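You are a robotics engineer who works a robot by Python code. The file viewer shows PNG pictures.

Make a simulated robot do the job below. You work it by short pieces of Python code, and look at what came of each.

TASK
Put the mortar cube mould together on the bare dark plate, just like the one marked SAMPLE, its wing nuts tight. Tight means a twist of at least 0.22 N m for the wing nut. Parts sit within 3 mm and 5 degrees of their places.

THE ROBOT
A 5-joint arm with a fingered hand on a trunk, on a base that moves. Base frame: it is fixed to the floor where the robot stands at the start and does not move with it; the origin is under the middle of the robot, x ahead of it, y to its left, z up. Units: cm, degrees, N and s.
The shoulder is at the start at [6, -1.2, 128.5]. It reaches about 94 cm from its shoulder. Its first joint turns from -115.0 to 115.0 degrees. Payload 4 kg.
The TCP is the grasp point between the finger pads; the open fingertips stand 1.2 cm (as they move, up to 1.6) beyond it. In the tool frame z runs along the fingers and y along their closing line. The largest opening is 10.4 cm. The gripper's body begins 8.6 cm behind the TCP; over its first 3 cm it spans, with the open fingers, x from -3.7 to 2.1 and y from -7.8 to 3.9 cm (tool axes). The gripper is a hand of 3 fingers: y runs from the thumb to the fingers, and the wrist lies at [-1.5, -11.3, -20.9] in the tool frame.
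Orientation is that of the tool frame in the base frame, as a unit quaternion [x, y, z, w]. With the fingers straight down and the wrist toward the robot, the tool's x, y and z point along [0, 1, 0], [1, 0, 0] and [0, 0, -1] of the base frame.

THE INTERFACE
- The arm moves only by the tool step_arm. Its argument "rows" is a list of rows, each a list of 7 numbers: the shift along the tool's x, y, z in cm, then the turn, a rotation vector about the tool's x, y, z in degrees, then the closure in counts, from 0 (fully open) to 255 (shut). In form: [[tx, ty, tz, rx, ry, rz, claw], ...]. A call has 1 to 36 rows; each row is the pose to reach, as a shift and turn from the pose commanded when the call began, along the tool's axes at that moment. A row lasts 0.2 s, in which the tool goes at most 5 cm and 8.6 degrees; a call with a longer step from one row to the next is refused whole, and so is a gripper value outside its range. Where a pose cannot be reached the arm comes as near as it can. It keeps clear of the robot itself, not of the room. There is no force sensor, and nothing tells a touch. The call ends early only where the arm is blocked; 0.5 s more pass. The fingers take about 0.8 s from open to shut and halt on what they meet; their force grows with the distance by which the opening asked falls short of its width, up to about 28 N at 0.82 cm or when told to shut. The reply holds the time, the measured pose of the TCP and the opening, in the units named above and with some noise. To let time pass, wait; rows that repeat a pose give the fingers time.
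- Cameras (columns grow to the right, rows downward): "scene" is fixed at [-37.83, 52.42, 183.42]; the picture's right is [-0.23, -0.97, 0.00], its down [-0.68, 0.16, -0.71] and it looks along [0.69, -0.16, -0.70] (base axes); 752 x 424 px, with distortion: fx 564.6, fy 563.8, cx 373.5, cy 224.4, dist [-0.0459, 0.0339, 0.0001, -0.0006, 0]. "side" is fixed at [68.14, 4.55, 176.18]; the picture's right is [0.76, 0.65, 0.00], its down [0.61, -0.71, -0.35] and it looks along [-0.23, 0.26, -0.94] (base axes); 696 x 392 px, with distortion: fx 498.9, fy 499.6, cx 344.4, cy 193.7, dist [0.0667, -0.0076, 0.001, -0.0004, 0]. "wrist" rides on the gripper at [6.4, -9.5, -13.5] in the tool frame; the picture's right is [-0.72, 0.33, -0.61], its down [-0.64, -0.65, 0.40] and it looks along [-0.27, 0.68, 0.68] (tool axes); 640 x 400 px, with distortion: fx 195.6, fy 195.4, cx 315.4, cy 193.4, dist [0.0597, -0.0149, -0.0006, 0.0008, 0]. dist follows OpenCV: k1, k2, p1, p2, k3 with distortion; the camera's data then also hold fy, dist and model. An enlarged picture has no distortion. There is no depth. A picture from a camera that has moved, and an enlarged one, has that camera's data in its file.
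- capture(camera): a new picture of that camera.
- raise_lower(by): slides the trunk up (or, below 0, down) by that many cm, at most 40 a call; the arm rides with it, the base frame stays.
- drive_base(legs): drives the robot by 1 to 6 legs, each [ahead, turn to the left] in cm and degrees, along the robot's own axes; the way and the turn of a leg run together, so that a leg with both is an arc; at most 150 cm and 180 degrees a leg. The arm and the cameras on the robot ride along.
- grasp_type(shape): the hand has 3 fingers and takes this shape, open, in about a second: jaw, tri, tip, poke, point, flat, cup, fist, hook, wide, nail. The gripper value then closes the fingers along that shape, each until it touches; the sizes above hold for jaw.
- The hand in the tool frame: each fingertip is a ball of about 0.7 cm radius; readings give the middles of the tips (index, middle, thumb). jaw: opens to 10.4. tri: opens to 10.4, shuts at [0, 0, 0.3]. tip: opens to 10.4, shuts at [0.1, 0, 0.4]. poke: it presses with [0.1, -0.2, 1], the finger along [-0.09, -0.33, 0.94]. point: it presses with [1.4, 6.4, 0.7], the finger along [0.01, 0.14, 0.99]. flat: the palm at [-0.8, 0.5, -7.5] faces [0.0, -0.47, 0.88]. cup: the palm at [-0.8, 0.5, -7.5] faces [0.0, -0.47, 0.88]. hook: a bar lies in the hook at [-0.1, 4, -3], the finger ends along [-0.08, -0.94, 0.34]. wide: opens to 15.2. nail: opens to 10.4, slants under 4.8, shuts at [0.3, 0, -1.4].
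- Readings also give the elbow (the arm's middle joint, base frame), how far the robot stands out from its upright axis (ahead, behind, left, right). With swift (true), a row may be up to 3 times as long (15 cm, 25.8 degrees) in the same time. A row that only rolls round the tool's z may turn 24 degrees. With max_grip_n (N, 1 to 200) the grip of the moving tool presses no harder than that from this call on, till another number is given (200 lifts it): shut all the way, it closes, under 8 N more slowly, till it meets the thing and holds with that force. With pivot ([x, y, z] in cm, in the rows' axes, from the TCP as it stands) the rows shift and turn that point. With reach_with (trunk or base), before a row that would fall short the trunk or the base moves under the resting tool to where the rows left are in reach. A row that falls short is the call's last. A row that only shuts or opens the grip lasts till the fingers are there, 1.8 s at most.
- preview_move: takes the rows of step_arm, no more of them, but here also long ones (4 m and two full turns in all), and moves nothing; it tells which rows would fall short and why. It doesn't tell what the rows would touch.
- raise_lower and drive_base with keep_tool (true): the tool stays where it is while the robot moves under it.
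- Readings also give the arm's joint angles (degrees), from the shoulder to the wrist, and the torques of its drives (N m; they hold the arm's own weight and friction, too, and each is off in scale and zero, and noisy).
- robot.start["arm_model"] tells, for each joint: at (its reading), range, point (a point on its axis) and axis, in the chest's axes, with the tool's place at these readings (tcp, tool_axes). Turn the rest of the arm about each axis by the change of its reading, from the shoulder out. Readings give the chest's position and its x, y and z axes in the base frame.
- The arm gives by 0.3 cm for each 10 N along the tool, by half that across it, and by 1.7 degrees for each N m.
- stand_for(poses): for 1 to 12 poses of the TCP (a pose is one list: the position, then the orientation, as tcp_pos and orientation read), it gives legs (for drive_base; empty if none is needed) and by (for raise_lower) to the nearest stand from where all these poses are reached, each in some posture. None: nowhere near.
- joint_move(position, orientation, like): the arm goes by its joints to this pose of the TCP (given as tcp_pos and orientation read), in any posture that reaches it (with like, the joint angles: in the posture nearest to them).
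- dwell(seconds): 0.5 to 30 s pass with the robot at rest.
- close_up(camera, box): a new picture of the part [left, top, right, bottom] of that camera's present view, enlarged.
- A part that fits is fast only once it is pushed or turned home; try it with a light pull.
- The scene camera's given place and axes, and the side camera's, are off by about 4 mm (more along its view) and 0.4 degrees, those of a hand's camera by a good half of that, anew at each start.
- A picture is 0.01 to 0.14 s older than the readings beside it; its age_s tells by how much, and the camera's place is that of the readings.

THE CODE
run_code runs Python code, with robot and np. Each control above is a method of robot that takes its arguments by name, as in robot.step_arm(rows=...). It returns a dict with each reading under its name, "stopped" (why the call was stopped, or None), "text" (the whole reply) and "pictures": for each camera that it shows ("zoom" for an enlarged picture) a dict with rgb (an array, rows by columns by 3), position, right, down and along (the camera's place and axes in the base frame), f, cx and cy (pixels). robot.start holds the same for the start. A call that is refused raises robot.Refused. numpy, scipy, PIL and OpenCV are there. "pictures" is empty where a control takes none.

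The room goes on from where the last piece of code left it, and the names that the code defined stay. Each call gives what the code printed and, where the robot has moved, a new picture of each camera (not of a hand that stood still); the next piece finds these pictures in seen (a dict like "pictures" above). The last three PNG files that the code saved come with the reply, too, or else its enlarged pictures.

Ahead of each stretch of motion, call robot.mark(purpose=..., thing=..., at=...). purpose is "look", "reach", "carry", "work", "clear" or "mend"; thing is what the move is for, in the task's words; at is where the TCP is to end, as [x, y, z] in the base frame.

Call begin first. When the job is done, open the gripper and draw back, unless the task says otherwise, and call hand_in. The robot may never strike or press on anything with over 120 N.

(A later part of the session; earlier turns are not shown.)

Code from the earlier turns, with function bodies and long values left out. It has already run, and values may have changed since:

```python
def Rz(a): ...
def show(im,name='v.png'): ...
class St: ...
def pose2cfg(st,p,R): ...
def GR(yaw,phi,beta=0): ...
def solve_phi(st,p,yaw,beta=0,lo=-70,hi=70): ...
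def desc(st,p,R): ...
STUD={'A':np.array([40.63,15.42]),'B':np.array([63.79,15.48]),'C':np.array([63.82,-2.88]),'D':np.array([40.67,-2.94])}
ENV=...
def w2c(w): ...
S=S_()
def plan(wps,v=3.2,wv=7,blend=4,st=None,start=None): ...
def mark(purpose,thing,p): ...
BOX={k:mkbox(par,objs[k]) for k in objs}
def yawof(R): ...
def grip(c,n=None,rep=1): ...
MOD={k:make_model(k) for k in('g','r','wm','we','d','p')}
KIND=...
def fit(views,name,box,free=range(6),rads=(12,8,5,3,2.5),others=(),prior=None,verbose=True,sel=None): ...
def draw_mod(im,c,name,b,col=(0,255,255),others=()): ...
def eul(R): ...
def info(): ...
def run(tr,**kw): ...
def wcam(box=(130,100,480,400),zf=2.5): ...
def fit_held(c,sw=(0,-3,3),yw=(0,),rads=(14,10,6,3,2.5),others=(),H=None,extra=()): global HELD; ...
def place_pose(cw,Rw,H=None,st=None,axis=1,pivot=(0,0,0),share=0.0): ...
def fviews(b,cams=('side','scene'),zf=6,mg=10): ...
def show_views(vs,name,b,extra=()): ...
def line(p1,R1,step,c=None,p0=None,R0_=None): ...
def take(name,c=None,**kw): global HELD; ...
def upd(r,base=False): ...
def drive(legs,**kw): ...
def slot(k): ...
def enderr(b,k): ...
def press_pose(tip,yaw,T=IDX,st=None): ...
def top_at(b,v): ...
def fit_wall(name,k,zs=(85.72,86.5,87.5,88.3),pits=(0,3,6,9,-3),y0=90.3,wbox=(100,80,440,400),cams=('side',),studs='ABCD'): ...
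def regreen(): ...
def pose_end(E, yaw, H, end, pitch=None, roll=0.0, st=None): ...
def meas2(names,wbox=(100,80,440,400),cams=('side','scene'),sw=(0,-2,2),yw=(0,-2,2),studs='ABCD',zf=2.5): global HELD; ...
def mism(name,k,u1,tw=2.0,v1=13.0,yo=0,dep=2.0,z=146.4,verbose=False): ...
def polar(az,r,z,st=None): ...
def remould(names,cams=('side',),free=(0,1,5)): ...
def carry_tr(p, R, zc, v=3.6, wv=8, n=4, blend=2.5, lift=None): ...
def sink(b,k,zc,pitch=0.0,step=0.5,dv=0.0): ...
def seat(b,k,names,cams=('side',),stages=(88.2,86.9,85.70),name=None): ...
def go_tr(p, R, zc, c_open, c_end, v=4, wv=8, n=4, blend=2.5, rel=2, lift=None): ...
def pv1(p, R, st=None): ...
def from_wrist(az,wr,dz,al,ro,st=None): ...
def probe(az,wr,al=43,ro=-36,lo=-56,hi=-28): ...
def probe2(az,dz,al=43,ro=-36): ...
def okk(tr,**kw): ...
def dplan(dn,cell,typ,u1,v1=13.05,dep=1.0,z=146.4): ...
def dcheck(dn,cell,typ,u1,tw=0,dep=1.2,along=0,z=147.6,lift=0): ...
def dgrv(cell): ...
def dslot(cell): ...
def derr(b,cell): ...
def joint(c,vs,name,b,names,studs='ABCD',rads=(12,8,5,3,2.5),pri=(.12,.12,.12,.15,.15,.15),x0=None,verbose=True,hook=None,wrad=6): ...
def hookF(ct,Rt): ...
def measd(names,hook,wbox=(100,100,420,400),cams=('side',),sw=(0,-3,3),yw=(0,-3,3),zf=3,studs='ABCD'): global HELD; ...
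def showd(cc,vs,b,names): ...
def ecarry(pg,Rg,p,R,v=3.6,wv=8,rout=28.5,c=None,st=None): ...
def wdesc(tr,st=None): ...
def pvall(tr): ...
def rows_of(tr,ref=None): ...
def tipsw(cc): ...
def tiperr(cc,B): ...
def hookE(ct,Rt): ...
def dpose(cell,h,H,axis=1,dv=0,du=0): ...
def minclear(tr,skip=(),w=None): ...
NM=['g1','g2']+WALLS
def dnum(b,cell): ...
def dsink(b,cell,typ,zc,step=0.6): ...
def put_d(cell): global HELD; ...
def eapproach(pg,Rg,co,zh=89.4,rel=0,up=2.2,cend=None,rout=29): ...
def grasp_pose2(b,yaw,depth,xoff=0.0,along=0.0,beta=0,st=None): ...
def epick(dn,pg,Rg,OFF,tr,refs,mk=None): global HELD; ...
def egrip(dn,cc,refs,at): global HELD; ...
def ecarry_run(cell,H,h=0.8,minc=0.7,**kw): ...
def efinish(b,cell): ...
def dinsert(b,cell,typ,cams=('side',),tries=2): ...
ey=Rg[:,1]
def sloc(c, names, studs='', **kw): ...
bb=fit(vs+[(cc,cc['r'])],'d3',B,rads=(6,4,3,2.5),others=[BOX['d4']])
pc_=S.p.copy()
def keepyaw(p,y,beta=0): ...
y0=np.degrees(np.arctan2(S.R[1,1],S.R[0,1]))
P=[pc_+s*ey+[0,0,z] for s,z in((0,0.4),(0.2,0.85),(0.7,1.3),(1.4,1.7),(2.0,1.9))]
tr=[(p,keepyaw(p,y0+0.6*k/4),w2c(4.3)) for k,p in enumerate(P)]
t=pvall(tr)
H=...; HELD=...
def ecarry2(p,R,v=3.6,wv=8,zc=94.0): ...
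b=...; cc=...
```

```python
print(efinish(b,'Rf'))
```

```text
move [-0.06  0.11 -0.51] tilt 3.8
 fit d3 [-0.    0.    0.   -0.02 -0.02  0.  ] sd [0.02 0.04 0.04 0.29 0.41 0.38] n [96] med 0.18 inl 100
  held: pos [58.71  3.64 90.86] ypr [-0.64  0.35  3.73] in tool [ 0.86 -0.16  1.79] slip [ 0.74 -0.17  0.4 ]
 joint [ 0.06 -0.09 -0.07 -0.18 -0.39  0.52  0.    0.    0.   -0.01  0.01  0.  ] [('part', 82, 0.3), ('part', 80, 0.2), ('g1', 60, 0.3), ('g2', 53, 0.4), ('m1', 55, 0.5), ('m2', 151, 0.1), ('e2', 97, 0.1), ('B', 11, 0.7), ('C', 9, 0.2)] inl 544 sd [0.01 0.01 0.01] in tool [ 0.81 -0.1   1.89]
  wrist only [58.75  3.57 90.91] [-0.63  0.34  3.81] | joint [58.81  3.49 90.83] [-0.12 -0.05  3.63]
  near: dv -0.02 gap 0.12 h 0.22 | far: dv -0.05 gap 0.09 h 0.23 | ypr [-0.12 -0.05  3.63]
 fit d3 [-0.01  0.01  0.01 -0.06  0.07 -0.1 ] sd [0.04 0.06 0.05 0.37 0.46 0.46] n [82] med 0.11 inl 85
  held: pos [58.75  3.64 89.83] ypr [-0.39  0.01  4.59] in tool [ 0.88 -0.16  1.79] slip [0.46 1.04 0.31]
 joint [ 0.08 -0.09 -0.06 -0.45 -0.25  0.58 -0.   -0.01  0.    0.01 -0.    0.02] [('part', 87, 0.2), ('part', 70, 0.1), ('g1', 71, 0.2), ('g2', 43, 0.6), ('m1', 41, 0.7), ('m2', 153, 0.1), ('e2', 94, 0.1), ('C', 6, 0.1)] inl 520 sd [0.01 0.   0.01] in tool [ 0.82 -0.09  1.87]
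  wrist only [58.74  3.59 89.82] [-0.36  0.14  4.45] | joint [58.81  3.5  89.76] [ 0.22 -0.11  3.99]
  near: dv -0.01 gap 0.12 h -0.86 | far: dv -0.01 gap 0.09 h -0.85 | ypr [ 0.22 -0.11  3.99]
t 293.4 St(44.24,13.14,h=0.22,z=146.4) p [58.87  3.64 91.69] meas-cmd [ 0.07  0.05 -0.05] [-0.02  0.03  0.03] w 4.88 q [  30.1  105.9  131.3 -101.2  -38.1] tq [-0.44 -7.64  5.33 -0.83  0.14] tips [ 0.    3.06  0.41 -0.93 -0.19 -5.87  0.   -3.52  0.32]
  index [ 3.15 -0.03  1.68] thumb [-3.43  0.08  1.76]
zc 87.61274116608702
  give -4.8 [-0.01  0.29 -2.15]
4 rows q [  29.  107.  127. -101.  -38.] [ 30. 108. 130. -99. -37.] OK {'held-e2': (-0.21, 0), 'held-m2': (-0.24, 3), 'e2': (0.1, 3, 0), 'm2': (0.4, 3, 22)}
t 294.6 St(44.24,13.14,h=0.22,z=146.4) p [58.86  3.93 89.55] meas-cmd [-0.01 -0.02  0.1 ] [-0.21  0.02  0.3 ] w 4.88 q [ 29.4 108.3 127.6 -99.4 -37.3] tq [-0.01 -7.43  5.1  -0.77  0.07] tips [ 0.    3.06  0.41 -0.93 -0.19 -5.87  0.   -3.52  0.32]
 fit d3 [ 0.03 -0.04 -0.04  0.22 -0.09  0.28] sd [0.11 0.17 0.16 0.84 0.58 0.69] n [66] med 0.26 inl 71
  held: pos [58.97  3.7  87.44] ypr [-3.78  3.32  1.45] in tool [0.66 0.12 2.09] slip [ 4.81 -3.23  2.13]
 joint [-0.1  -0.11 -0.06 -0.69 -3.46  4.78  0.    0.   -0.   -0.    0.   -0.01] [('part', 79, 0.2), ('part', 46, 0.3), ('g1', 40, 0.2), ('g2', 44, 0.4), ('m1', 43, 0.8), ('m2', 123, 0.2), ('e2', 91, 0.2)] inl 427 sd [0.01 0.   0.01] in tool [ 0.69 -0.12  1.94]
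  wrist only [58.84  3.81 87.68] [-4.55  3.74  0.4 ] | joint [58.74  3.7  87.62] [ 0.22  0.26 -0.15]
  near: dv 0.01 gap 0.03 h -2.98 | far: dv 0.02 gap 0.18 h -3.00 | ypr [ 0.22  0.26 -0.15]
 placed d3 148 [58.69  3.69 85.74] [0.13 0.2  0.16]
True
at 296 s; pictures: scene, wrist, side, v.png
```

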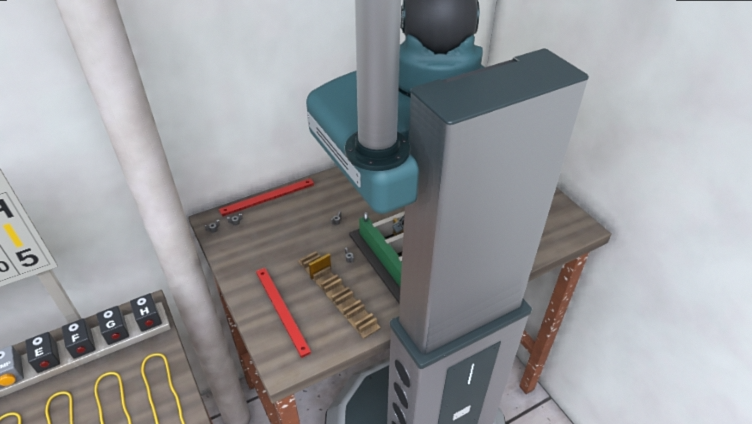

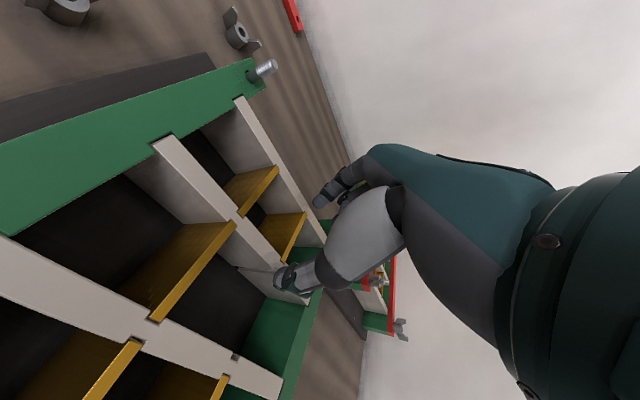

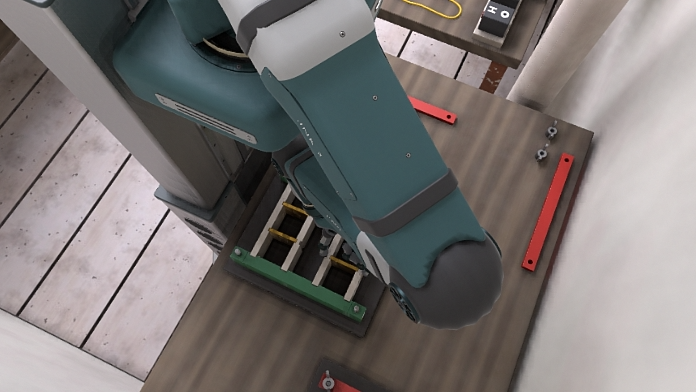

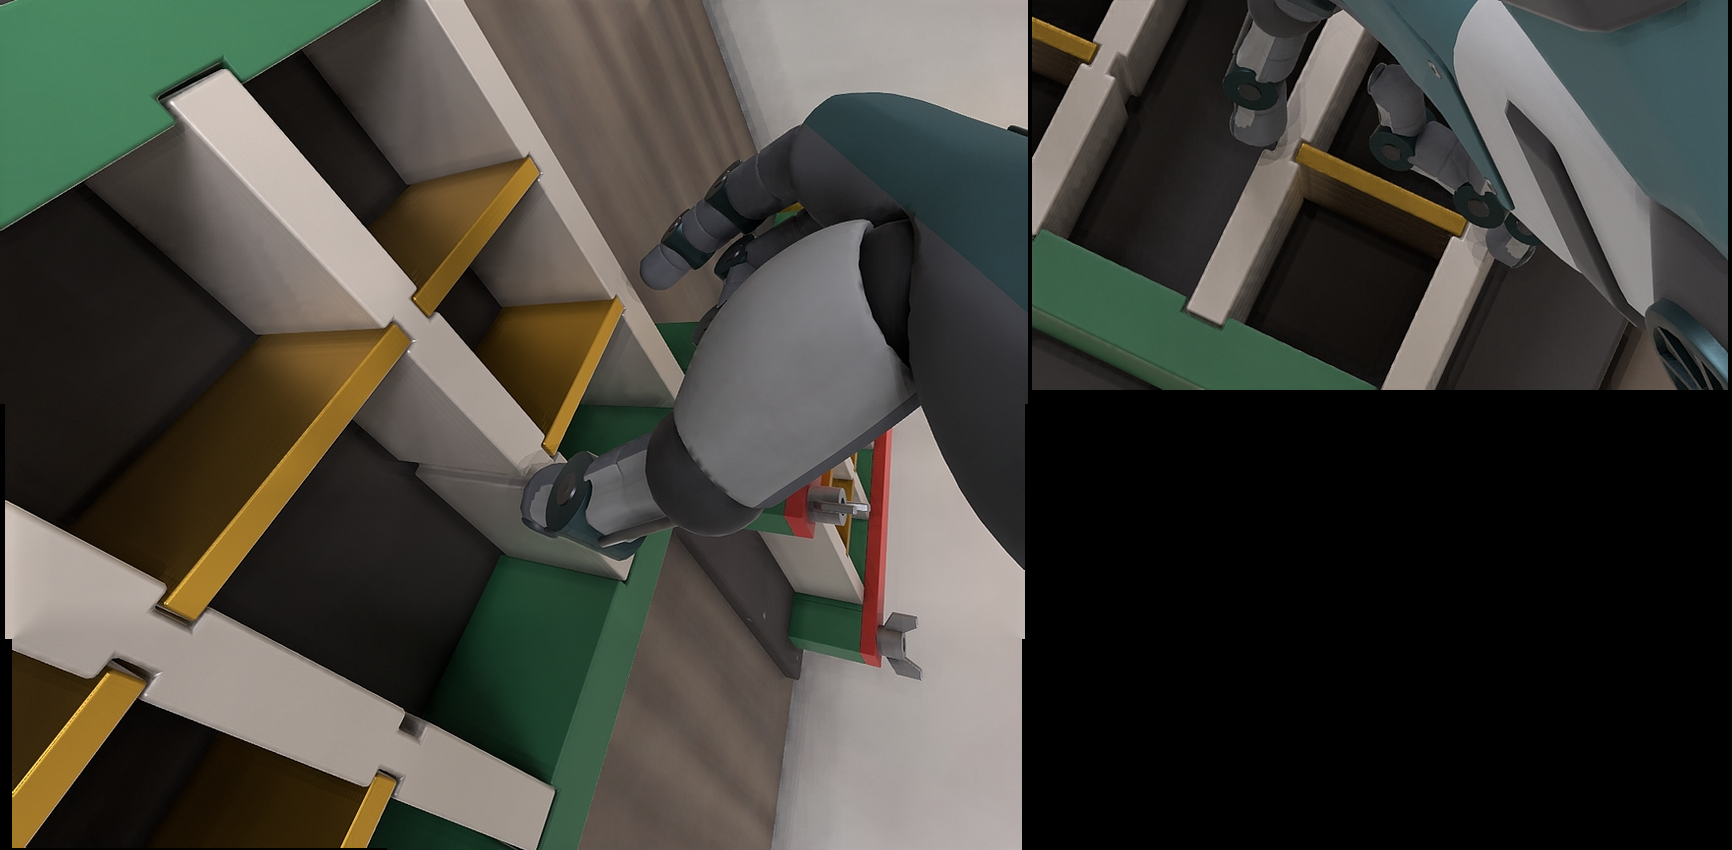

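```python
print(ENV['backwall'],ENV['table'],MOD[KIND['r2']][1])
v_=fviews(BOX['r2']);bb=fit(v_,'r2',BOX['r2'],free=(0,1,5),rads=(5,3,2.5));print(bb[0],eul(bb[1]));BOX['r2']=bb
CRr=np.array([*(np.array(STUD['C'][:2])+STUD['D'][:2])/2,88.625]);CLr=np.array([*(np.array(STUD['A'][:2])+STUD['B'][:2])/2,88.625]);print(CRr,CLr,STUD)
def rplan(u1,ug,along=0):
    st=St(u1,13.14,0.2,146.4);B=(np.array([ug,bb[0][1],bb[0][2]]),bb[1],bb[2])
    pg,Rg,ph=grasp_pose2(B,yawof(B[1])-90,0.05,0,along,st=st);Hh=('r2',Rg.T@(B[0]-pg),Rg.T@B[1],B[2])
    p,R,a=place_pose(CRr+[0,0,2.2],Rz(0.06),Hh,st);return a,ph,desc(st,pg,Rg),desc(st,p,R)
for u1 in(42,42.7,43.5,44.24): print(u1,rplan(u1,86.3))
for u1 in(42.3,42.7,43.1): dcheck('d4','Rm','F',u1,0,dep=1.3,along=0.3,z=146.4)
show_views(v_,'r2',bb)
```

```text
(array([101.85,  20.  , 125.  ]), array([[1., 0., 0.],
       [0., 1., 0.],
       [0., 0., 1.]]), (16.299999999999997, 160, 250)) (array([64.22,  6.4 , 79.79]), array([[1., 0., 0.],
       [0., 1., 0.],
       [0., 0., 1.]]), (57.55, 92.0, np.float64(4.577990813261934))) (25.96, 2.19, 0.91)
 fit r2 [-0.   -0.   -0.01] sd [0.   0.01 0.02] n [240, 181] med 0.14 inl 422
[89.89 31.6  82.54] [89.76  0.    0.  ]
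[52.57 -2.73 88.62] [52.56 15.65 88.62] {'A': array([40.97, 15.64]), 'B': array([64.15, 15.66]), 'C': array([64.17, -2.72]), 'D': array([40.98, -2.74])}
42 (-4.154468307470254, -15.379266922344446, 'al 40 ro 25 q [-19.  97.  87. -43.  25.] wrist [ 74.9  24.6 103. ] wrad 34.8 err 0.00', 'al 41 ro 31 q [ 66. 105. 130. -96.  31.] wrist [ 44.    8.6 110.7] wrad 5.0 err 0.00')
42.7 (-2.3709046738296817, -15.607129363814444, 'al 40 ro 25 q [-19.  97.  88. -44.  25.] wrist [ 74.9  24.5 103. ] wrad 34.2 err 0.00', 'al 41 ro 28 q [ 68. 105. 131. -96.  28.] wrist [ 44.6   8.6 111. ] wrad 4.9 err 0.00')
43.5 (-0.34333024921277144, -15.876201747153969, 'al 40 ro 25 q [-20.  97.  89. -46.  25.] wrist [ 74.9  24.4 102.9] wrad 33.4 err 0.00', 'al 40 ro 26 q [ 70. 104. 131. -95.  26.] wrist [ 45.2   8.6 111.2] wrad 4.8 err 0.00')
44.24 (1.524285425182888, -16.133738495521463, 'al 40 ro 26 q [-20.  97.  90. -47.  26.] wrist [ 74.9  24.3 102.9] wrad 32.6 err 0.00', 'al 39 ro 23 q [ 72. 104. 132. -95.  23.] wrist [ 45.8   8.6 111.4] wrad 4.8 err 0.00')
F Rm d4 42.3 tw 0 phi -28 tilt -2.5 hover q [  56.  117.  130. -113.   44.] | pick {} | place {'m2': (0.88, 0, 0), 'm1': (-0.31, 0, 14)}
F Rm d4 42.7 tw 0 phi -28 tilt -0.5 hover q [  58.  116.  130. -112.   43.] | pick {} | place {'m2': (0.83, 0, 0), 'm1': (-0.22, 0, 14)}
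F Rm d4 43.1 tw 0 phi -29 tilt 1.5 hover q [  59.  116.  131. -112.   41.] | pick {} | place {'m2': (0.78, 0, 0), 'm1': (-0.13, 0, 14)}
at 296 s; pictures: v.png
```

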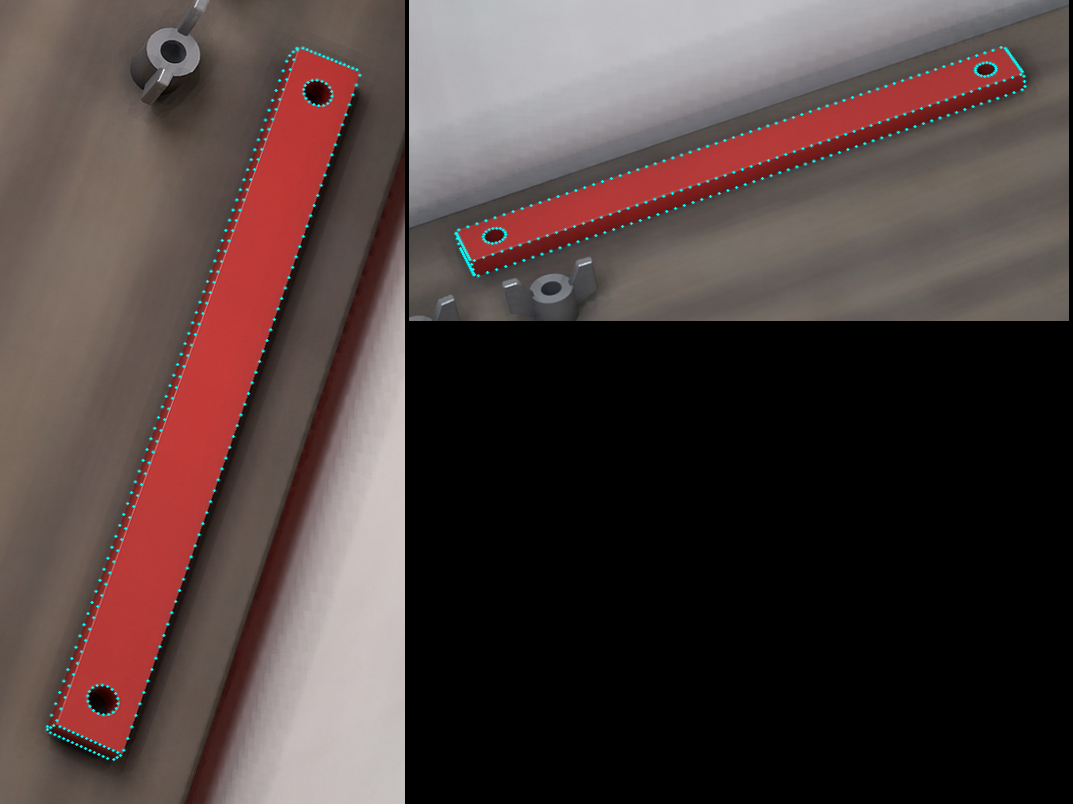

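```python
mark('clear','brass divider',S.p+[0,0,3.2]);run(line(S.p+[0,0,3.2],S.R,1.6))
mark('reach','brass divider',BOX['d4'][0]+[0,0,1.5])
drive([[43.0-S.st.J[0],0]])
r=robot.grasp_type(shape='jaw');upd(r);S.c=0;info()
B=BOX['d4'];pg,Rg,ph=grasp_pose2(B,yawof(B[1])-90,1.2,0.15,along=0.3);print(ph,desc(S.st,pg,Rg))
Hh=('d4',Rg.T@(B[0]-pg),Rg.T@B[1],B[2]);p,R,a=dpose('Rm',0.8,Hh);print('tilt %.1f'%a,desc(S.st,p,R))
a0,r0=pose2cfg(S.st,S.p,S.R);a1,r1=pose2cfg(S.st,pg,Rg)
W=[(polar(0,16,93.5),a0,r0*0.6+r1*0.4,w2c(5)),(polar(30,20,93),a1,r0*0.15+r1*0.85,w2c(2.2)),(pg+[0,0,5.5],a1,r1,None),(pg+[0,0,3.4],a1,r1,None)]
tr=plan(W,v=4,wv=8,blend=2.5);cl=minclear(plan(W,v=1,wv=2,blend=2.5));t=pvall(tr);print(cl,t)
if t.startswith('every') and min(v[0] for v in cl.values())>0.7:
    run(tr);info();c=wcam((60,60,440,400),2.5);cc=sloc(c,['d4','r1','g2']);im=cc['rgb'].copy()
    for k in['d4','r1','g2']: draw_mod(im,cc,k,BOX[k],others=[BOX[j] for j in BOX if j!=k])
    show(im);remould(NM+['d5','d0','d1','d2','d3'])
```

```text
base [36.78 13.07  0.2 ]
 sync: meas-cmd [-0.24 -0.02  0.12] [-0.03 -0.17  0.06] planres -0.20
St(42.69,13.22,h=0.21,z=146.4) planres -0.06
t 298.5 St(42.86,13.10,h=0.22,z=146.4) p [57.47  3.98 92.75] meas-cmd [ 0.07 -0.03  0.04] [-0.   -0.01  0.03] w 9.3 q [  29.3  104.7  133.6 -101.8  -37.3] tq [-0.5  -7.74  5.34 -0.8   0.14] tips [ 0.6   5.77  0.29 -1.08  5.35  0.35 -0.05 -5.87  0.16]
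-28.528048997414533 al 45 ro 42 q [-40. 109. 117. -92.  42.] wrist [ 48.8  18.1 104.4] wrad 7.8 err 0.00
tilt -0.1 al 45 ro 42 q [  58.  116.  131. -112.   42.] wrist [ 41.6  15.1 110.6] wrad -2.3 err 0.00
{'d4': (1.55, 34, 11)} every row is in reach
t 301.6 St(42.88,13.11,h=0.22,z=146.4) p [58.6  30.82 90.11] meas-cmd [0.13 0.04 0.01] [-0.04 -0.07  0.06] w 2.1 q [-39.6 104.8 123.6 -93.8  41.9] tq [-0.74 -8.74  4.74 -0.91  0.16] tips [ 0.62  1.25  0.25 -1.11  1.66  0.31  0.07 -1.24  0.2 ]
  sloc inl 239 drot 0.09 dpos 0.15 tcp-cmd [ 0.21 -0.13  0.04]
  g1 [52.65 -2.78 85.72] [-179.94    0.      0.  ] inl 176
  g2 [52.57 15.7  85.72] [ 0.07 -0.08 -0.12] inl 134
  e1 [43.24  6.36 85.72] [90.28  0.    0.  ] inl 136
  m1 [49.5   6.49 85.72] [-89.72   0.     0.  ] inl 133
  m2 [55.69  6.47 85.72] [-89.7   0.    0. ] inl 136
  e2 [61.88  6.48 85.72] [-89.72   0.     0.  ] inl 100
  d5 [46.4   3.66 85.72] [1.53 0.   0.  ] inl 80
  d0 [58.93  9.28 85.72] [0.05 0.   0.  ] inl 81
  d1 [46.42  9.21 85.72] [1.36 0.   0.  ] inl 80
  d2 [52.57  9.26 85.72] [-0.17  0.    0.  ] inl 60
  d3 [58.82  3.68 85.72] [0.14 0.   0.  ] inl 73
at 302 s; pictures: scene, wrist, side, v.png
```

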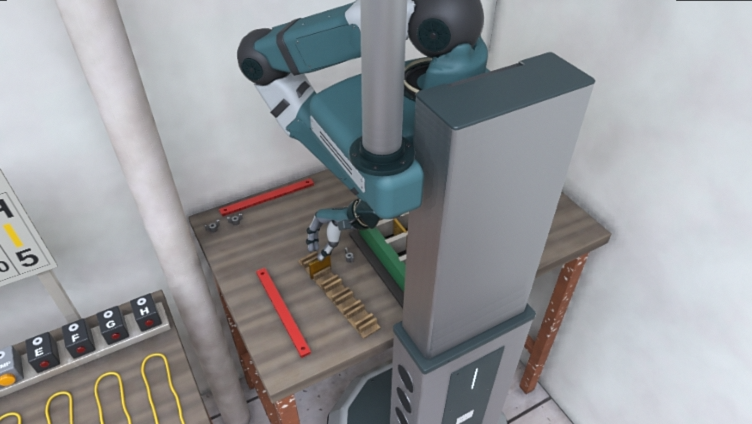

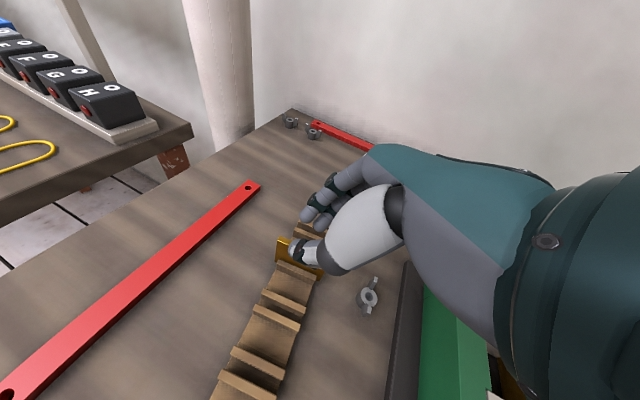

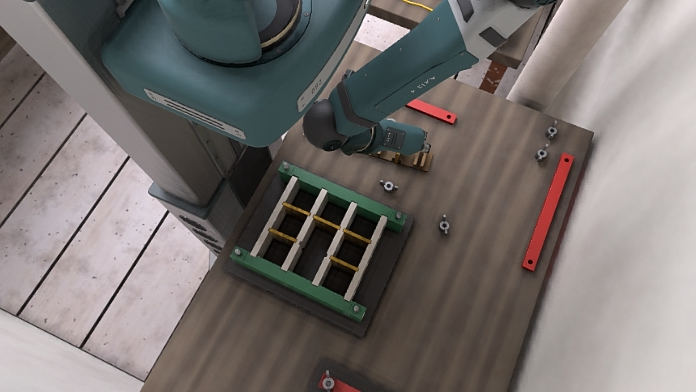

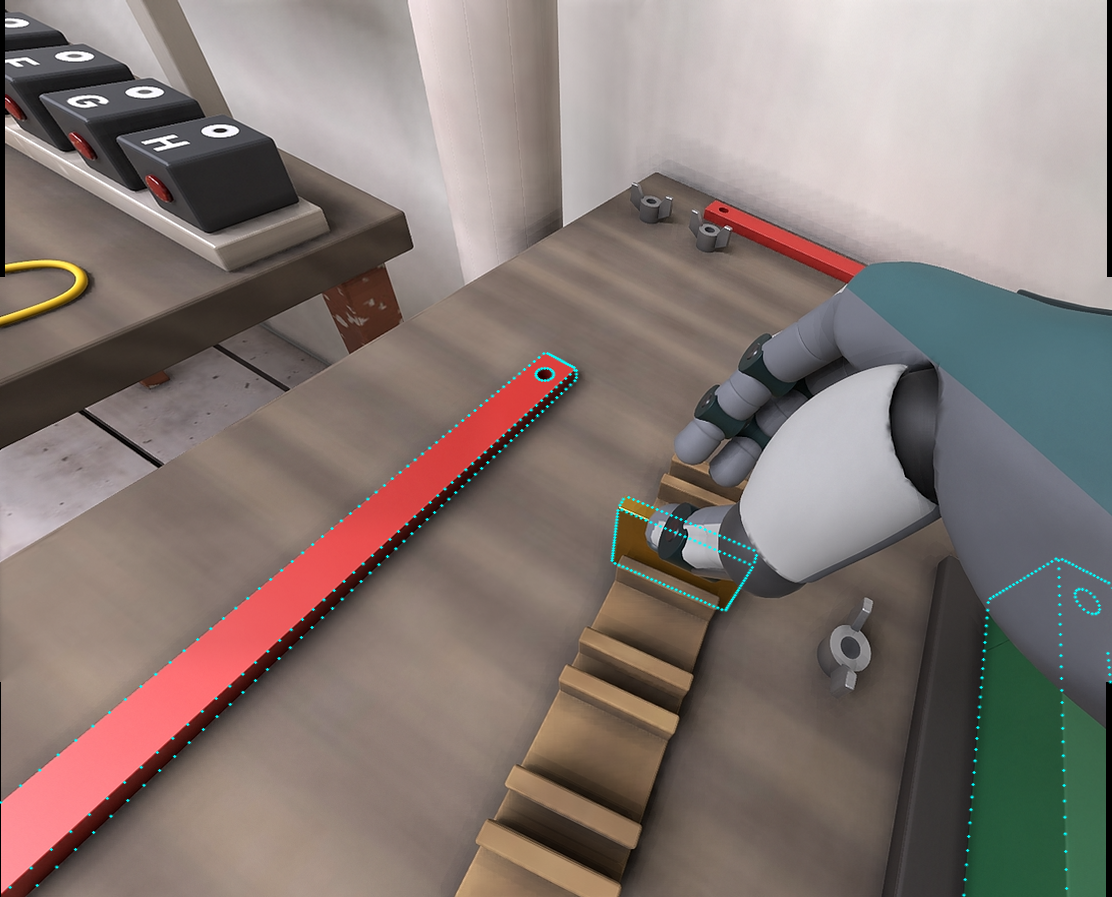

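```python
OFF=cc['tp']-S.p
run(line(pg-OFF*0.8,Rg,1.2));info();grip(255,12);info()
take('d4');HELD=(HELD[0],HELD[1]-S.R.T@(OFF*0.8),HELD[2],HELD[3]);mark('carry','brass divider',[52.8,3.7,87.6])
run(line(S.p+[0,0,1.6],S.R,0.55)+line(S.p+[0,0,3.0],S.R,1.4,p0=S.p+[0,0,1.6]));info();H0=HELD
c=wcam((220,160,380,310),4);b=fit_held(c,sw=(0,-3,3),yw=(0,-4,4));cc,b=joint(c,[],'d4',b,[],'',hook=hookF);H=('d4',cc['tR'].T@(b[0]-cc['tp']),cc['tR'].T@b[1],b[2]);HELD=H;print(H0[1],H[1]);showd(cc,[],b,[])
p,R,a=dpose('Rm',0.8,H);print('tilt %.1f'%a,desc(S.st,p,R))
a0,r0=pose2cfg(S.st,S.p,S.R);a1,r1=pose2cfg(S.st,p,R);d1=p-S.st.J;z1=np.degrees(np.arctan2(d1[1],d1[0]));q1=np.hypot(*d1[:2])
W=[(polar(46,22.5,93.2),a0,r0,None),(polar(30,17,94),a1,r1,None),(polar(5,14.5,94),a1,r1,None),(polar(-20,14,94),a1,r1,None),(polar(z1+3,q1,93.8),a1,r1,None),(p,a1,r1,None)]
tr=plan(W,v=3.6,wv=8,blend=2.5);cl=minclear(plan(W,v=1,wv=2,blend=2.5));t=pvall(tr);print(cl,t)
```

```text
t 302.7 St(42.89,13.11,h=0.22,z=146.4) p [58.44 30.93 86.68] meas-cmd [ 0.1   0.01 -0.03] [-0.1  -0.01 -0.03] w 2.27 q [-40.1 109.5 116.6 -91.6  42.3] tq [ 0.01 -8.65  4.31 -0.72  0.05] tips [ 0.57  1.76  0.38 -1.15  1.76  0.42  0.01 -1.89  0.34]
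t 304.4 St(42.90,13.11,h=0.22,z=146.4) p [58.44 30.93 86.68] meas-cmd [ 0.14  0.01 -0.03] [-0.13 -0.18 -0.01] w 0.44 q [-40.1 109.5 116.6 -91.6  42.2] tq [-0.53 -8.    4.08 -0.91  0.14] tips [ 0.53  0.57  0.39 -1.18  0.58  0.38  0.01 -0.98  0.2 ]
t 306.0 St(42.90,13.12,h=0.22,z=146.4) p [58.44 30.93 89.68] meas-cmd [-0.05  0.11 -0.07] [-0.02  0.02  0.14] w 0.36 q [-40.2 105.7 122.7 -93.8  42.4] tq [-0.48 -8.33  4.11 -1.    0.18] tips [ 0.48  0.59  0.32 -1.05  0.72  0.34  0.01 -0.98  0.2 ]
 fit d4 [ 0.    0.   -0.   -0.01  0.01 -0.01] sd [0.12 0.06 0.21 0.29 0.49 0.32] n [53] med 0.04 inl 59
  held: pos [58.46 30.67 87.82] ypr [97.54 -2.22  2.05] in tool [-1.08  0.05  1.45] slip [1.66 2.28 0.95]
 joint [-0.14 -0.08  0.28  0.26 -0.61  0.09 -0.    0.    0.01  0.    0.   -0.  ] [('part', 58, 0.1)] inl 58 sd [0.18 0.18 0.19] in tool [-0.99 -0.11  1.18]
[-1.01  0.    1.25] [-0.99 -0.11  1.18]
tilt -2.2 al 46 ro 41 q [  59.  117.  130. -113.   41.] wrist [ 41.5  15.3 110.4] wrad -2.6 err 0.00
{'held-rack': (1.85, 0), 'held-g2': (1.77, 21), 'held-m2': (0.91, 52), 'held-d2': (1.77, 33), 'held-d0': (1.87, 36), 'held-m1': (0.69, 52), 'held-d3': (1.19, 52), 'held-d5': (1.03, 52)} every row is in reach
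at 306 s; pictures: scene, wrist, side, v.png
```

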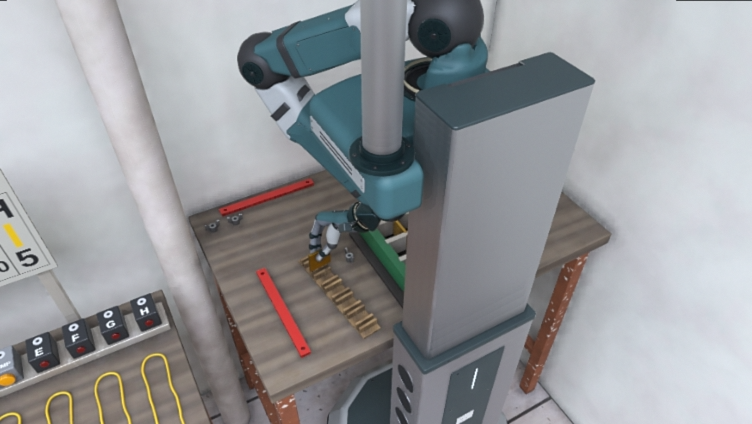

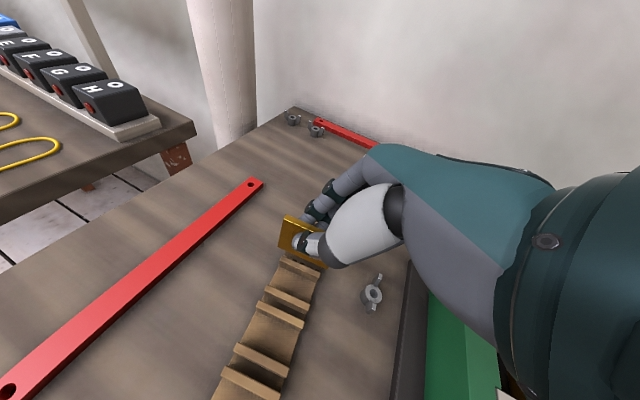

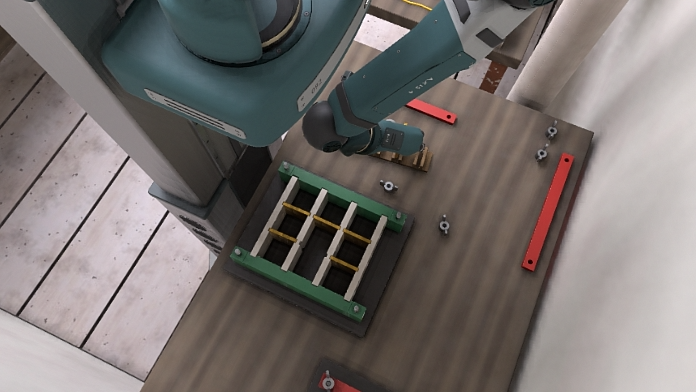

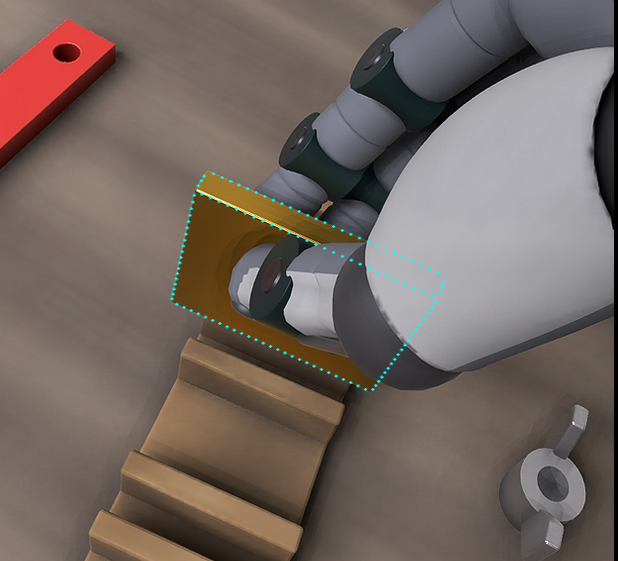

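```python
run(tr);info();cc,vs,b=measd(NM,hookF);derr(b,'Rm');showd(cc,vs,b,NM)
```

```text
t 310.0 St(42.90,13.11,h=0.22,z=146.4) p [52.83  3.6  92.92] meas-cmd [-0.02  0.14  0.03] [-0.03  0.12  0.05] w 0.36 q [  58.7  117.1  130.  -113.5   41.1] tq [-0.12 -5.84  6.27 -1.09  0.11] tips [ 0.62  0.58  0.5  -1.15  0.58  0.38  0.01 -0.98  0.2 ]
 fit d4 [ 0.   -0.   -0.    0.    0.01 -0.01] sd [0.06 0.2  0.31 0.79 0.45 0.54] n [54] med 0.13 inl 60
  held: pos [52.36  3.88 91.53] ypr [-0.53 -0.95  0.69] in tool [-0.98 -0.13  1.12] slip [ 0.52 -1.14  0.58]
 joint [ 0.03 -0.07 -0.12  0.24  0.06 -0.26  0.    0.   -0.   -0.    0.   -0.  ] [('part', 80, 0.1), ('part', 54, 0.2), ('g1', 105, 0.3), ('g2', 53, 0.4), ('e1', 69, 0.2), ('m1', 73, 0.2), ('m2', 116, 0.2), ('e2', 145, 0.1), ('B', 4, 1.0), ('C', 49, 0.4), ('D', 4, 0.7)] inl 691 sd [0.01 0.01 0.02] in tool [-0.99 -0.11  1.17]
  wrist only [52.46  3.98 91.54] [-0.48 -1.08  0.52] | joint [52.49  3.91 91.42] [-0.75 -1.02  0.75]
  near: dv 0.29 gap 0.03 h 0.76 | far: dv 0.24 gap 0.18 h 0.86 | ypr [-0.75 -1.02  0.75]
at 310 s; pictures: scene, wrist, side, v.png
```

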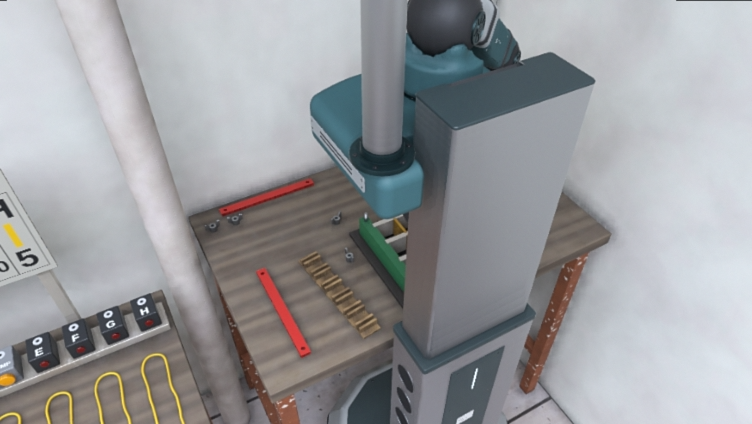

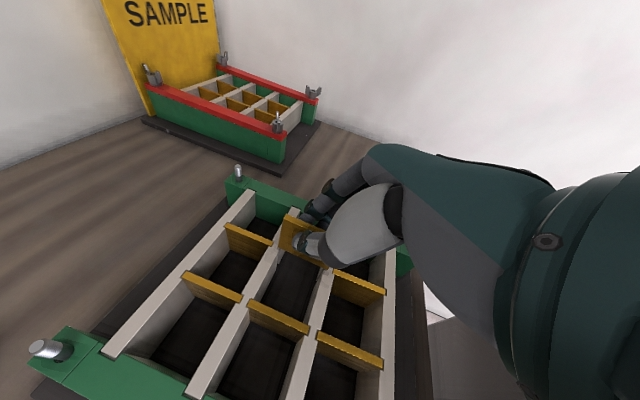

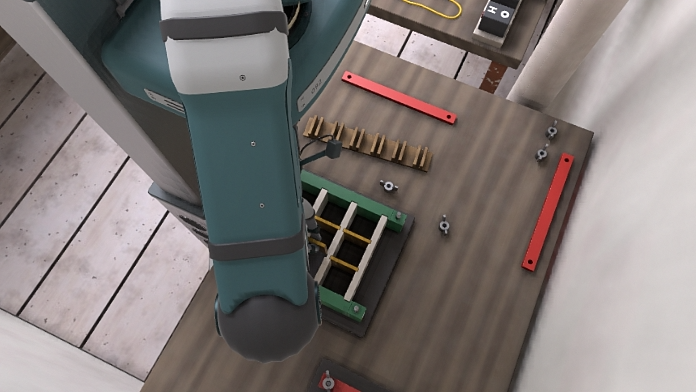

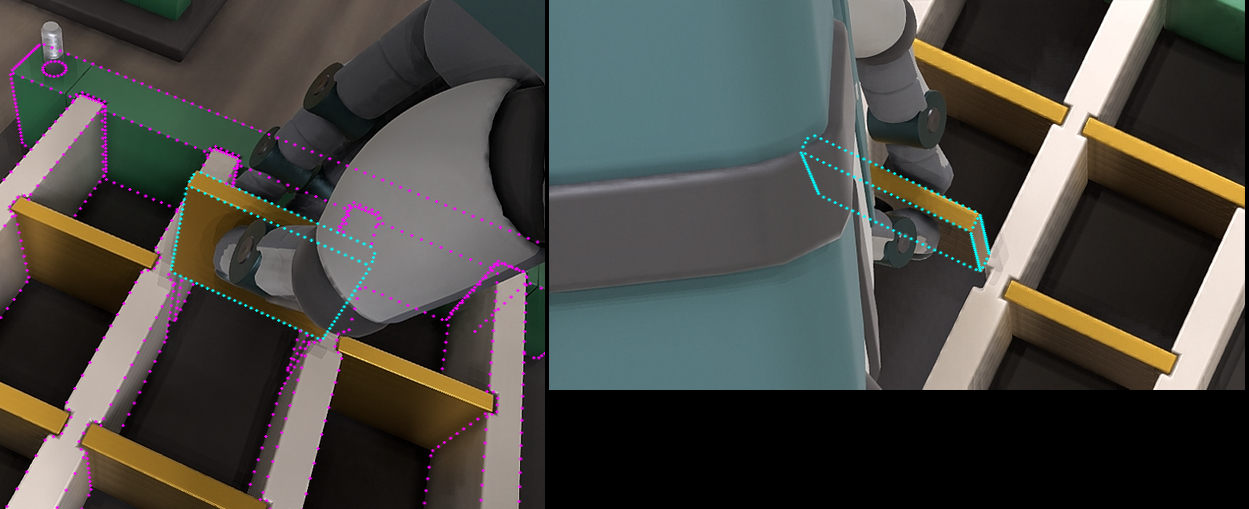

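```python
cc,vs,b,ok=dinsert(b,'Rm','F')
if ok:
    dsink(b,'Rm','F',86.5);info();cc,vs,b=measd(NM,hookF);derr(b,'Rm');showd(cc,vs,b,NM)
    if dnum(b,'Rm')[:,2].max()<-3.5:
        grip(w2c(1.7),12);put_d('Rm')
```

```text
move [ 0.09 -0.21 -0.51] tilt -0.8
 fit d4 [-0.01  0.02  0.03 -0.06 -0.03  0.01] sd [0.06 0.18 0.29 0.73 0.42 0.51] n [54] med 0.08 inl 59
  held: pos [52.55  3.76 91.21] ypr [-0.34 -0.74 -0.01] in tool [-0.94 -0.22  0.98] slip [-0.27  0.03 -0.28]
 joint [ 0.03 -0.07 -0.13  0.39  0.04 -0.22 -0.01  0.01 -0.   -0.01 -0.02 -0.  ] [('part', 76, 0.2), ('part', 53, 0.3), ('g1', 94, 0.3), ('g2', 49, 0.2), ('e1', 83, 0.3), ('m1', 64, 0.2), ('m2', 113, 0.2), ('e2', 139, 0.1), ('C', 45, 0.3), ('D', 6, 0.3)] inl 668 sd [0.01 0.01 0.02] in tool [-0.99 -0.11  1.17]
  wrist only [52.56  3.76 91.09] [-0.12 -0.73  0.1 ] | joint [52.59  3.69 90.96] [-0.35 -0.68  0.48]
  near: dv 0.03 gap 0.11 h 0.31 | far: dv 0.02 gap 0.10 h 0.38 | ypr [-0.35 -0.68  0.48]
 fit d4 [-0.02  0.04  0.06 -0.13  0.12 -0.18] sd [0.06 0.19 0.3  0.77 0.54 0.47] n [51] med 0.12 inl 53
  held: pos [52.47  3.78 89.73] ypr [-3.06  3.23  0.19] in tool [-0.96 -0.21  1.01] slip [-1.28 -4.01  2.07]
 joint [ 0.03 -0.08 -0.12  0.21 -3.56  2.23 -0.   -0.    0.    0.01 -0.    0.01] [('part', 64, 0.3), ('part', 47, 0.2), ('g1', 96, 0.4), ('g2', 39, 0.5), ('e1', 79, 0.1), ('m1', 52, 0.2), ('m2', 118, 0.2), ('e2', 144, 0.1), ('C', 45, 0.2)] inl 633 sd [0.01 0.01 0.02] in tool [-0.99 -0.13  1.14]
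  wrist only [52.54  3.78 89.79] [-2.89  3.29  0.17] | joint [52.57  3.7  89.67] [-0.65 -0.26  0.49]
  near: dv 0.06 gap 0.08 h -0.96 | far: dv 0.02 gap 0.13 h -0.93 | ypr [-0.65 -0.26  0.49]
t 312.2 St(42.90,13.13,h=0.22,z=146.4) p [52.91  3.37 91.08] meas-cmd [0.02 0.17 0.04] [ 0.11  0.18 -0.1 ] w 0.36 q [  58.7  118.6  126.3 -111.6   40.4] tq [-0.13 -6.17  6.25 -1.07  0.08] tips [ 0.62  0.58  0.5  -1.15  0.58  0.38  0.01 -0.98  0.2 ]
  give 0.5 [ 0.05 -0.   -3.17]
6 rows q [  58.  119.  120. -111.   39.] [  59.  122.  125. -109.   40.] OK {'held-m2': (-0.23, 5), 'held-m1': (-0.24, 0), 'm1': (0.39, 5, 13)}
t 313.9 St(42.90,13.14,h=0.22,z=146.4) p [52.96  3.37 87.92] meas-cmd [0.01 0.03 0.01] [ 0.18  0.12 -0.17] w 0.35 q [  58.5  121.9  119.9 -109.    39.4] tq [-0.3  -6.08  5.46 -1.12  0.1 ] tips [ 0.62  0.58  0.5  -1.15  0.58  0.38  0.01 -0.98  0.2 ]
 fit d4 [-0.01  0.02  0.03 -0.07 -0.03 -0.07] sd [0.04 0.14 0.21 0.58 0.46 0.48] n [55] med 0.04 inl 61
  held: pos [52.18  3.91 86.91] ypr [-0.45 -0.18 -0.69] in tool [-1.06 -0.36  0.71] slip [-0.54  0.19  0.26]
 joint [ 0.09 -0.08 -0.1   0.26  1.95 -0.57 -0.   -0.    0.    0.    0.    0.01] [('part', 48, 0.3), ('part', 45, 0.3), ('g1', 90, 0.4), ('g2', 22, 0.3), ('e1', 50, 0.1), ('m1', 42, 0.2), ('m2', 127, 0.1), ('e2', 122, 0.2), ('C', 39, 0.2)] inl 541 sd [0.01 0.01 0.02] in tool [-1.11 -0.14  1.08]
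  wrist only [52.4   3.71 86.59] [-0.07 -0.09 -0.14] | joint [52.49  3.63 86.49] [-0.64  1.86  0.11]
  near: dv -0.02 gap -0.09 h -4.04 | far: dv -0.06 gap 0.30 h -4.22 | ypr [-0.64  1.86  0.11]
 placed d4 86 [52.54  3.63 85.77] [ 0.34  2.52 -0.28]
at 315 s; pictures: scene, wrist, side, v.png
```

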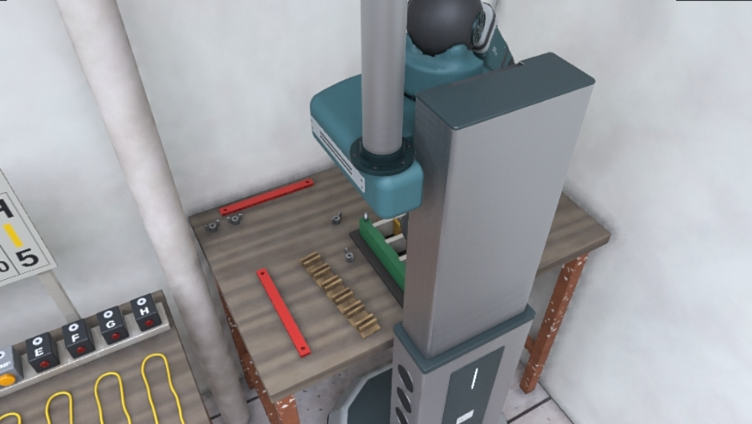

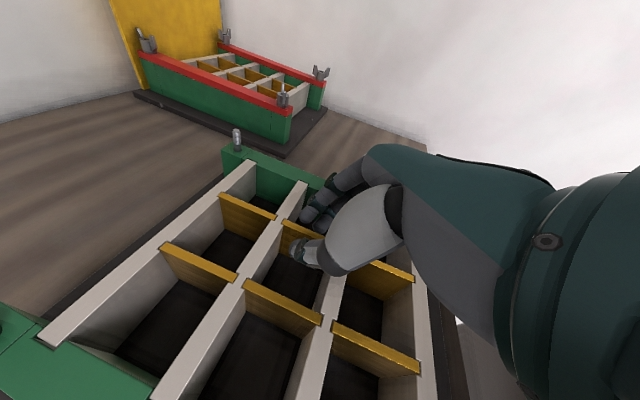

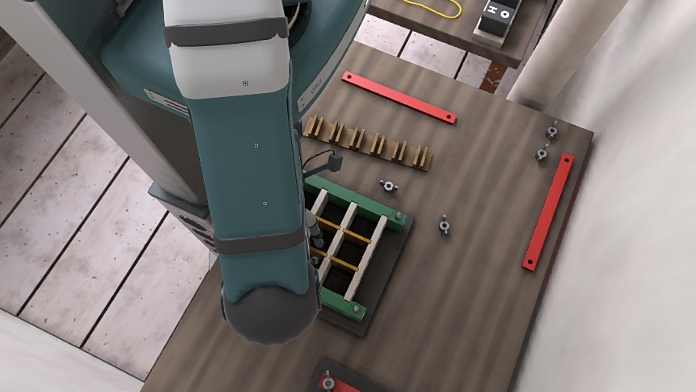

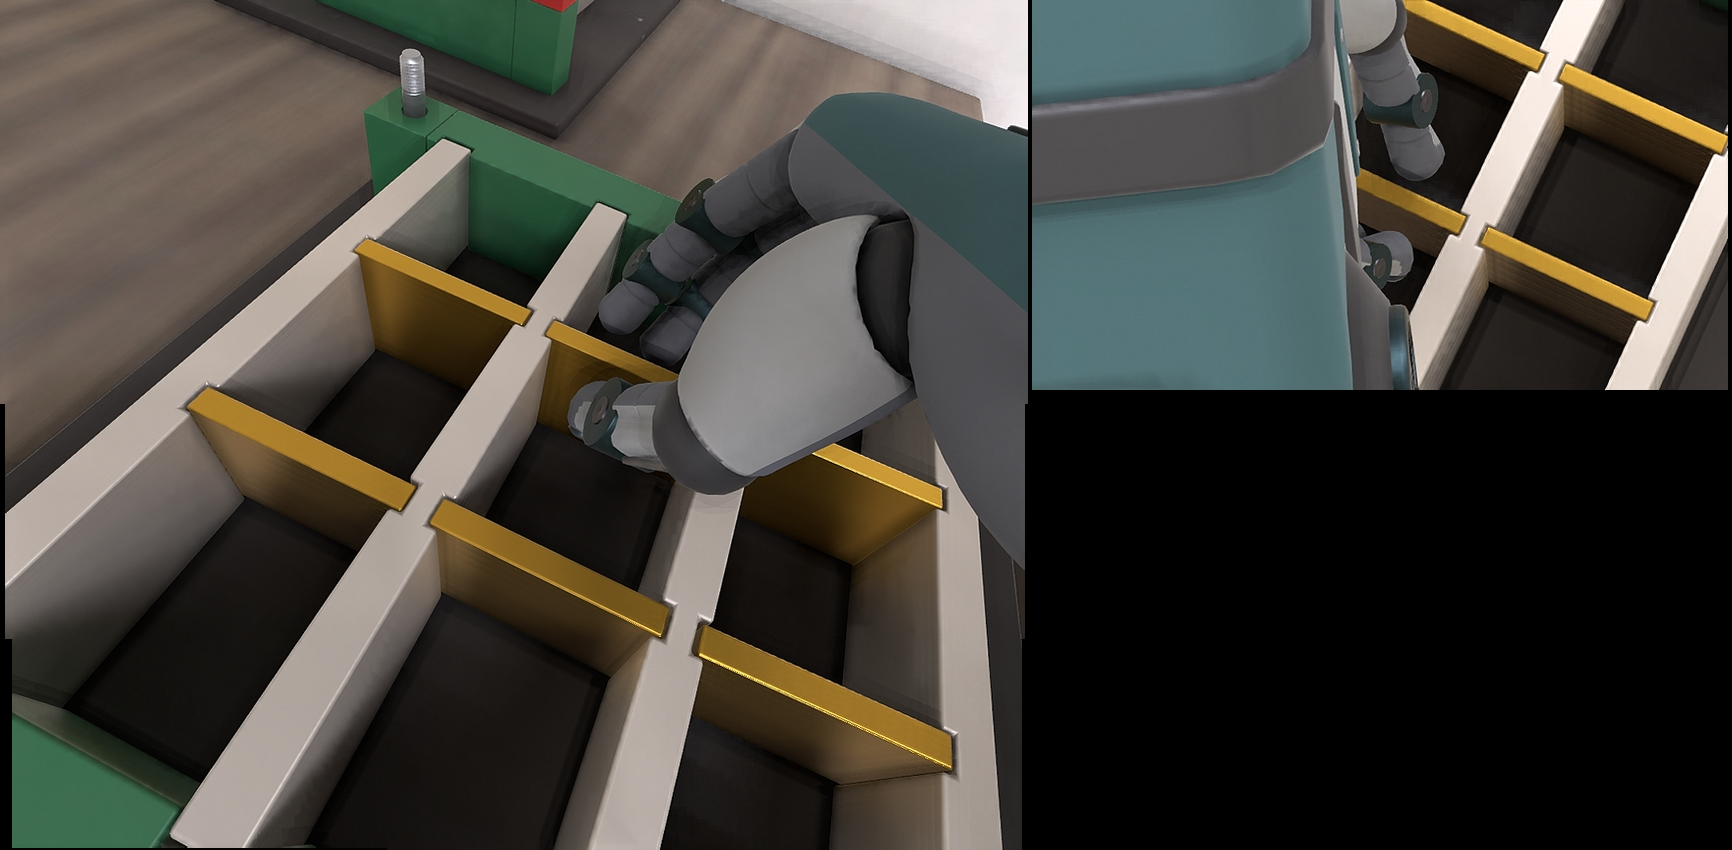

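```python
B=BOX['r2'];Bg=(np.array([85.0,B[0][1],B[0][2]]),B[1],B[2])
pg,Rg,ph=grasp_pose2(Bg,yawof(B[1])-90,0.0,0.0);print(ph,desc(S.st,pg,Rg))
a0,r0=pose2cfg(S.st,S.p,S.R);a1,r1=pose2cfg(S.st,pg,Rg)
W=[(S.p+[0,0,5],a0,r0,S.c),(polar(-15,22,94.5),a0,r0*0.7+r1*0.3,w2c(3)),(polar(12,35,94),a1,r1,w2c(7)),(pg+[0,0,4.0],a1,r1,0)]
tr=plan(W,v=4.2,wv=8,blend=3);cl=minclear(plan(W,v=1,wv=2,blend=3)[4:]);t=pvall(tr);print(cl,t)
if t.startswith('every') and min(v[0] for v in cl.values())>0.7:
    mark('clear','brass divider',S.p+[0,0,5]);run(tr[:2]);mark('reach','red bar',[88,31.6,83.3]);run(tr[2:])
    r=robot.grasp_type(shape='tip');upd(r);S.c=0;info()
    c=wcam((100,60,440,400),2.5);cc=sloc(c,['r2']);im=cc['rgb'].copy();draw_mod(im,cc,'r2',B);show(im,'w.png')
    show(remould(NM+['d5','d0','d1','d2','d3','d4'])[100:1200,200:1400])
```

```text
-16.111602109785185 al 40 ro 26 q [-20.  97.  90. -47.  26.] wrist [ 73.6  24.3 103. ] wrad 32.7 err 0.00
{'backwall': (1.33, 55, 5)} every row is in reach
t 320.2 St(42.90,13.17,h=0.22,z=146.8) p [85.   31.52 87.28] meas-cmd [-0.17 -0.02  0.07] [-0.02  0.14  0.03] w 10.36 q [-19.8  90.8  97.4 -48.   25.7] tq [ -0.56 -12.71  -1.16  -0.74   0.11] tips [ 0.09  5.85  0.3  -0.92 -0.4  -4.21 -0.06 -5.89  0.27]
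  sloc inl 167 drot 0.17 dpos 0.13 tcp-cmd [-0.12 -0.18  0.05]
  g1 [52.65 -2.78 85.72] [-179.93    0.      0.  ] inl 176
  g2 [52.57 15.71 85.72] [ 0.05 -0.08 -0.12] inl 132
  e1 [43.25  6.35 85.72] [90.26  0.    0.  ] inl 130
  m1 [49.5   6.45 85.72] [-89.79   0.     0.  ] inl 128
  m2 [55.69  6.45 85.72] [-89.67   0.     0.  ] inl 153
  e2 [61.88  6.49 85.72] [-89.71   0.     0.  ] inl 84
  d5 [46.4   3.64 85.72] [1.15 0.   0.  ] inl 78
  d0 [58.92  9.28 85.72] [-0.03  0.    0.  ] inl 80
  d1 [46.42  9.21 85.72] [1.44 0.   0.  ] inl 72
  d2 [52.58  9.26 85.72] [-0.2  0.   0. ] inl 71
  d3 [58.89  3.68 85.72] [0.09 0.   0.  ] inl 78
  d4 [52.71  3.65 85.72] [0.3 0.  0. ] inl 76
at 320 s; pictures: scene, wrist, side, w.png, v.png
```

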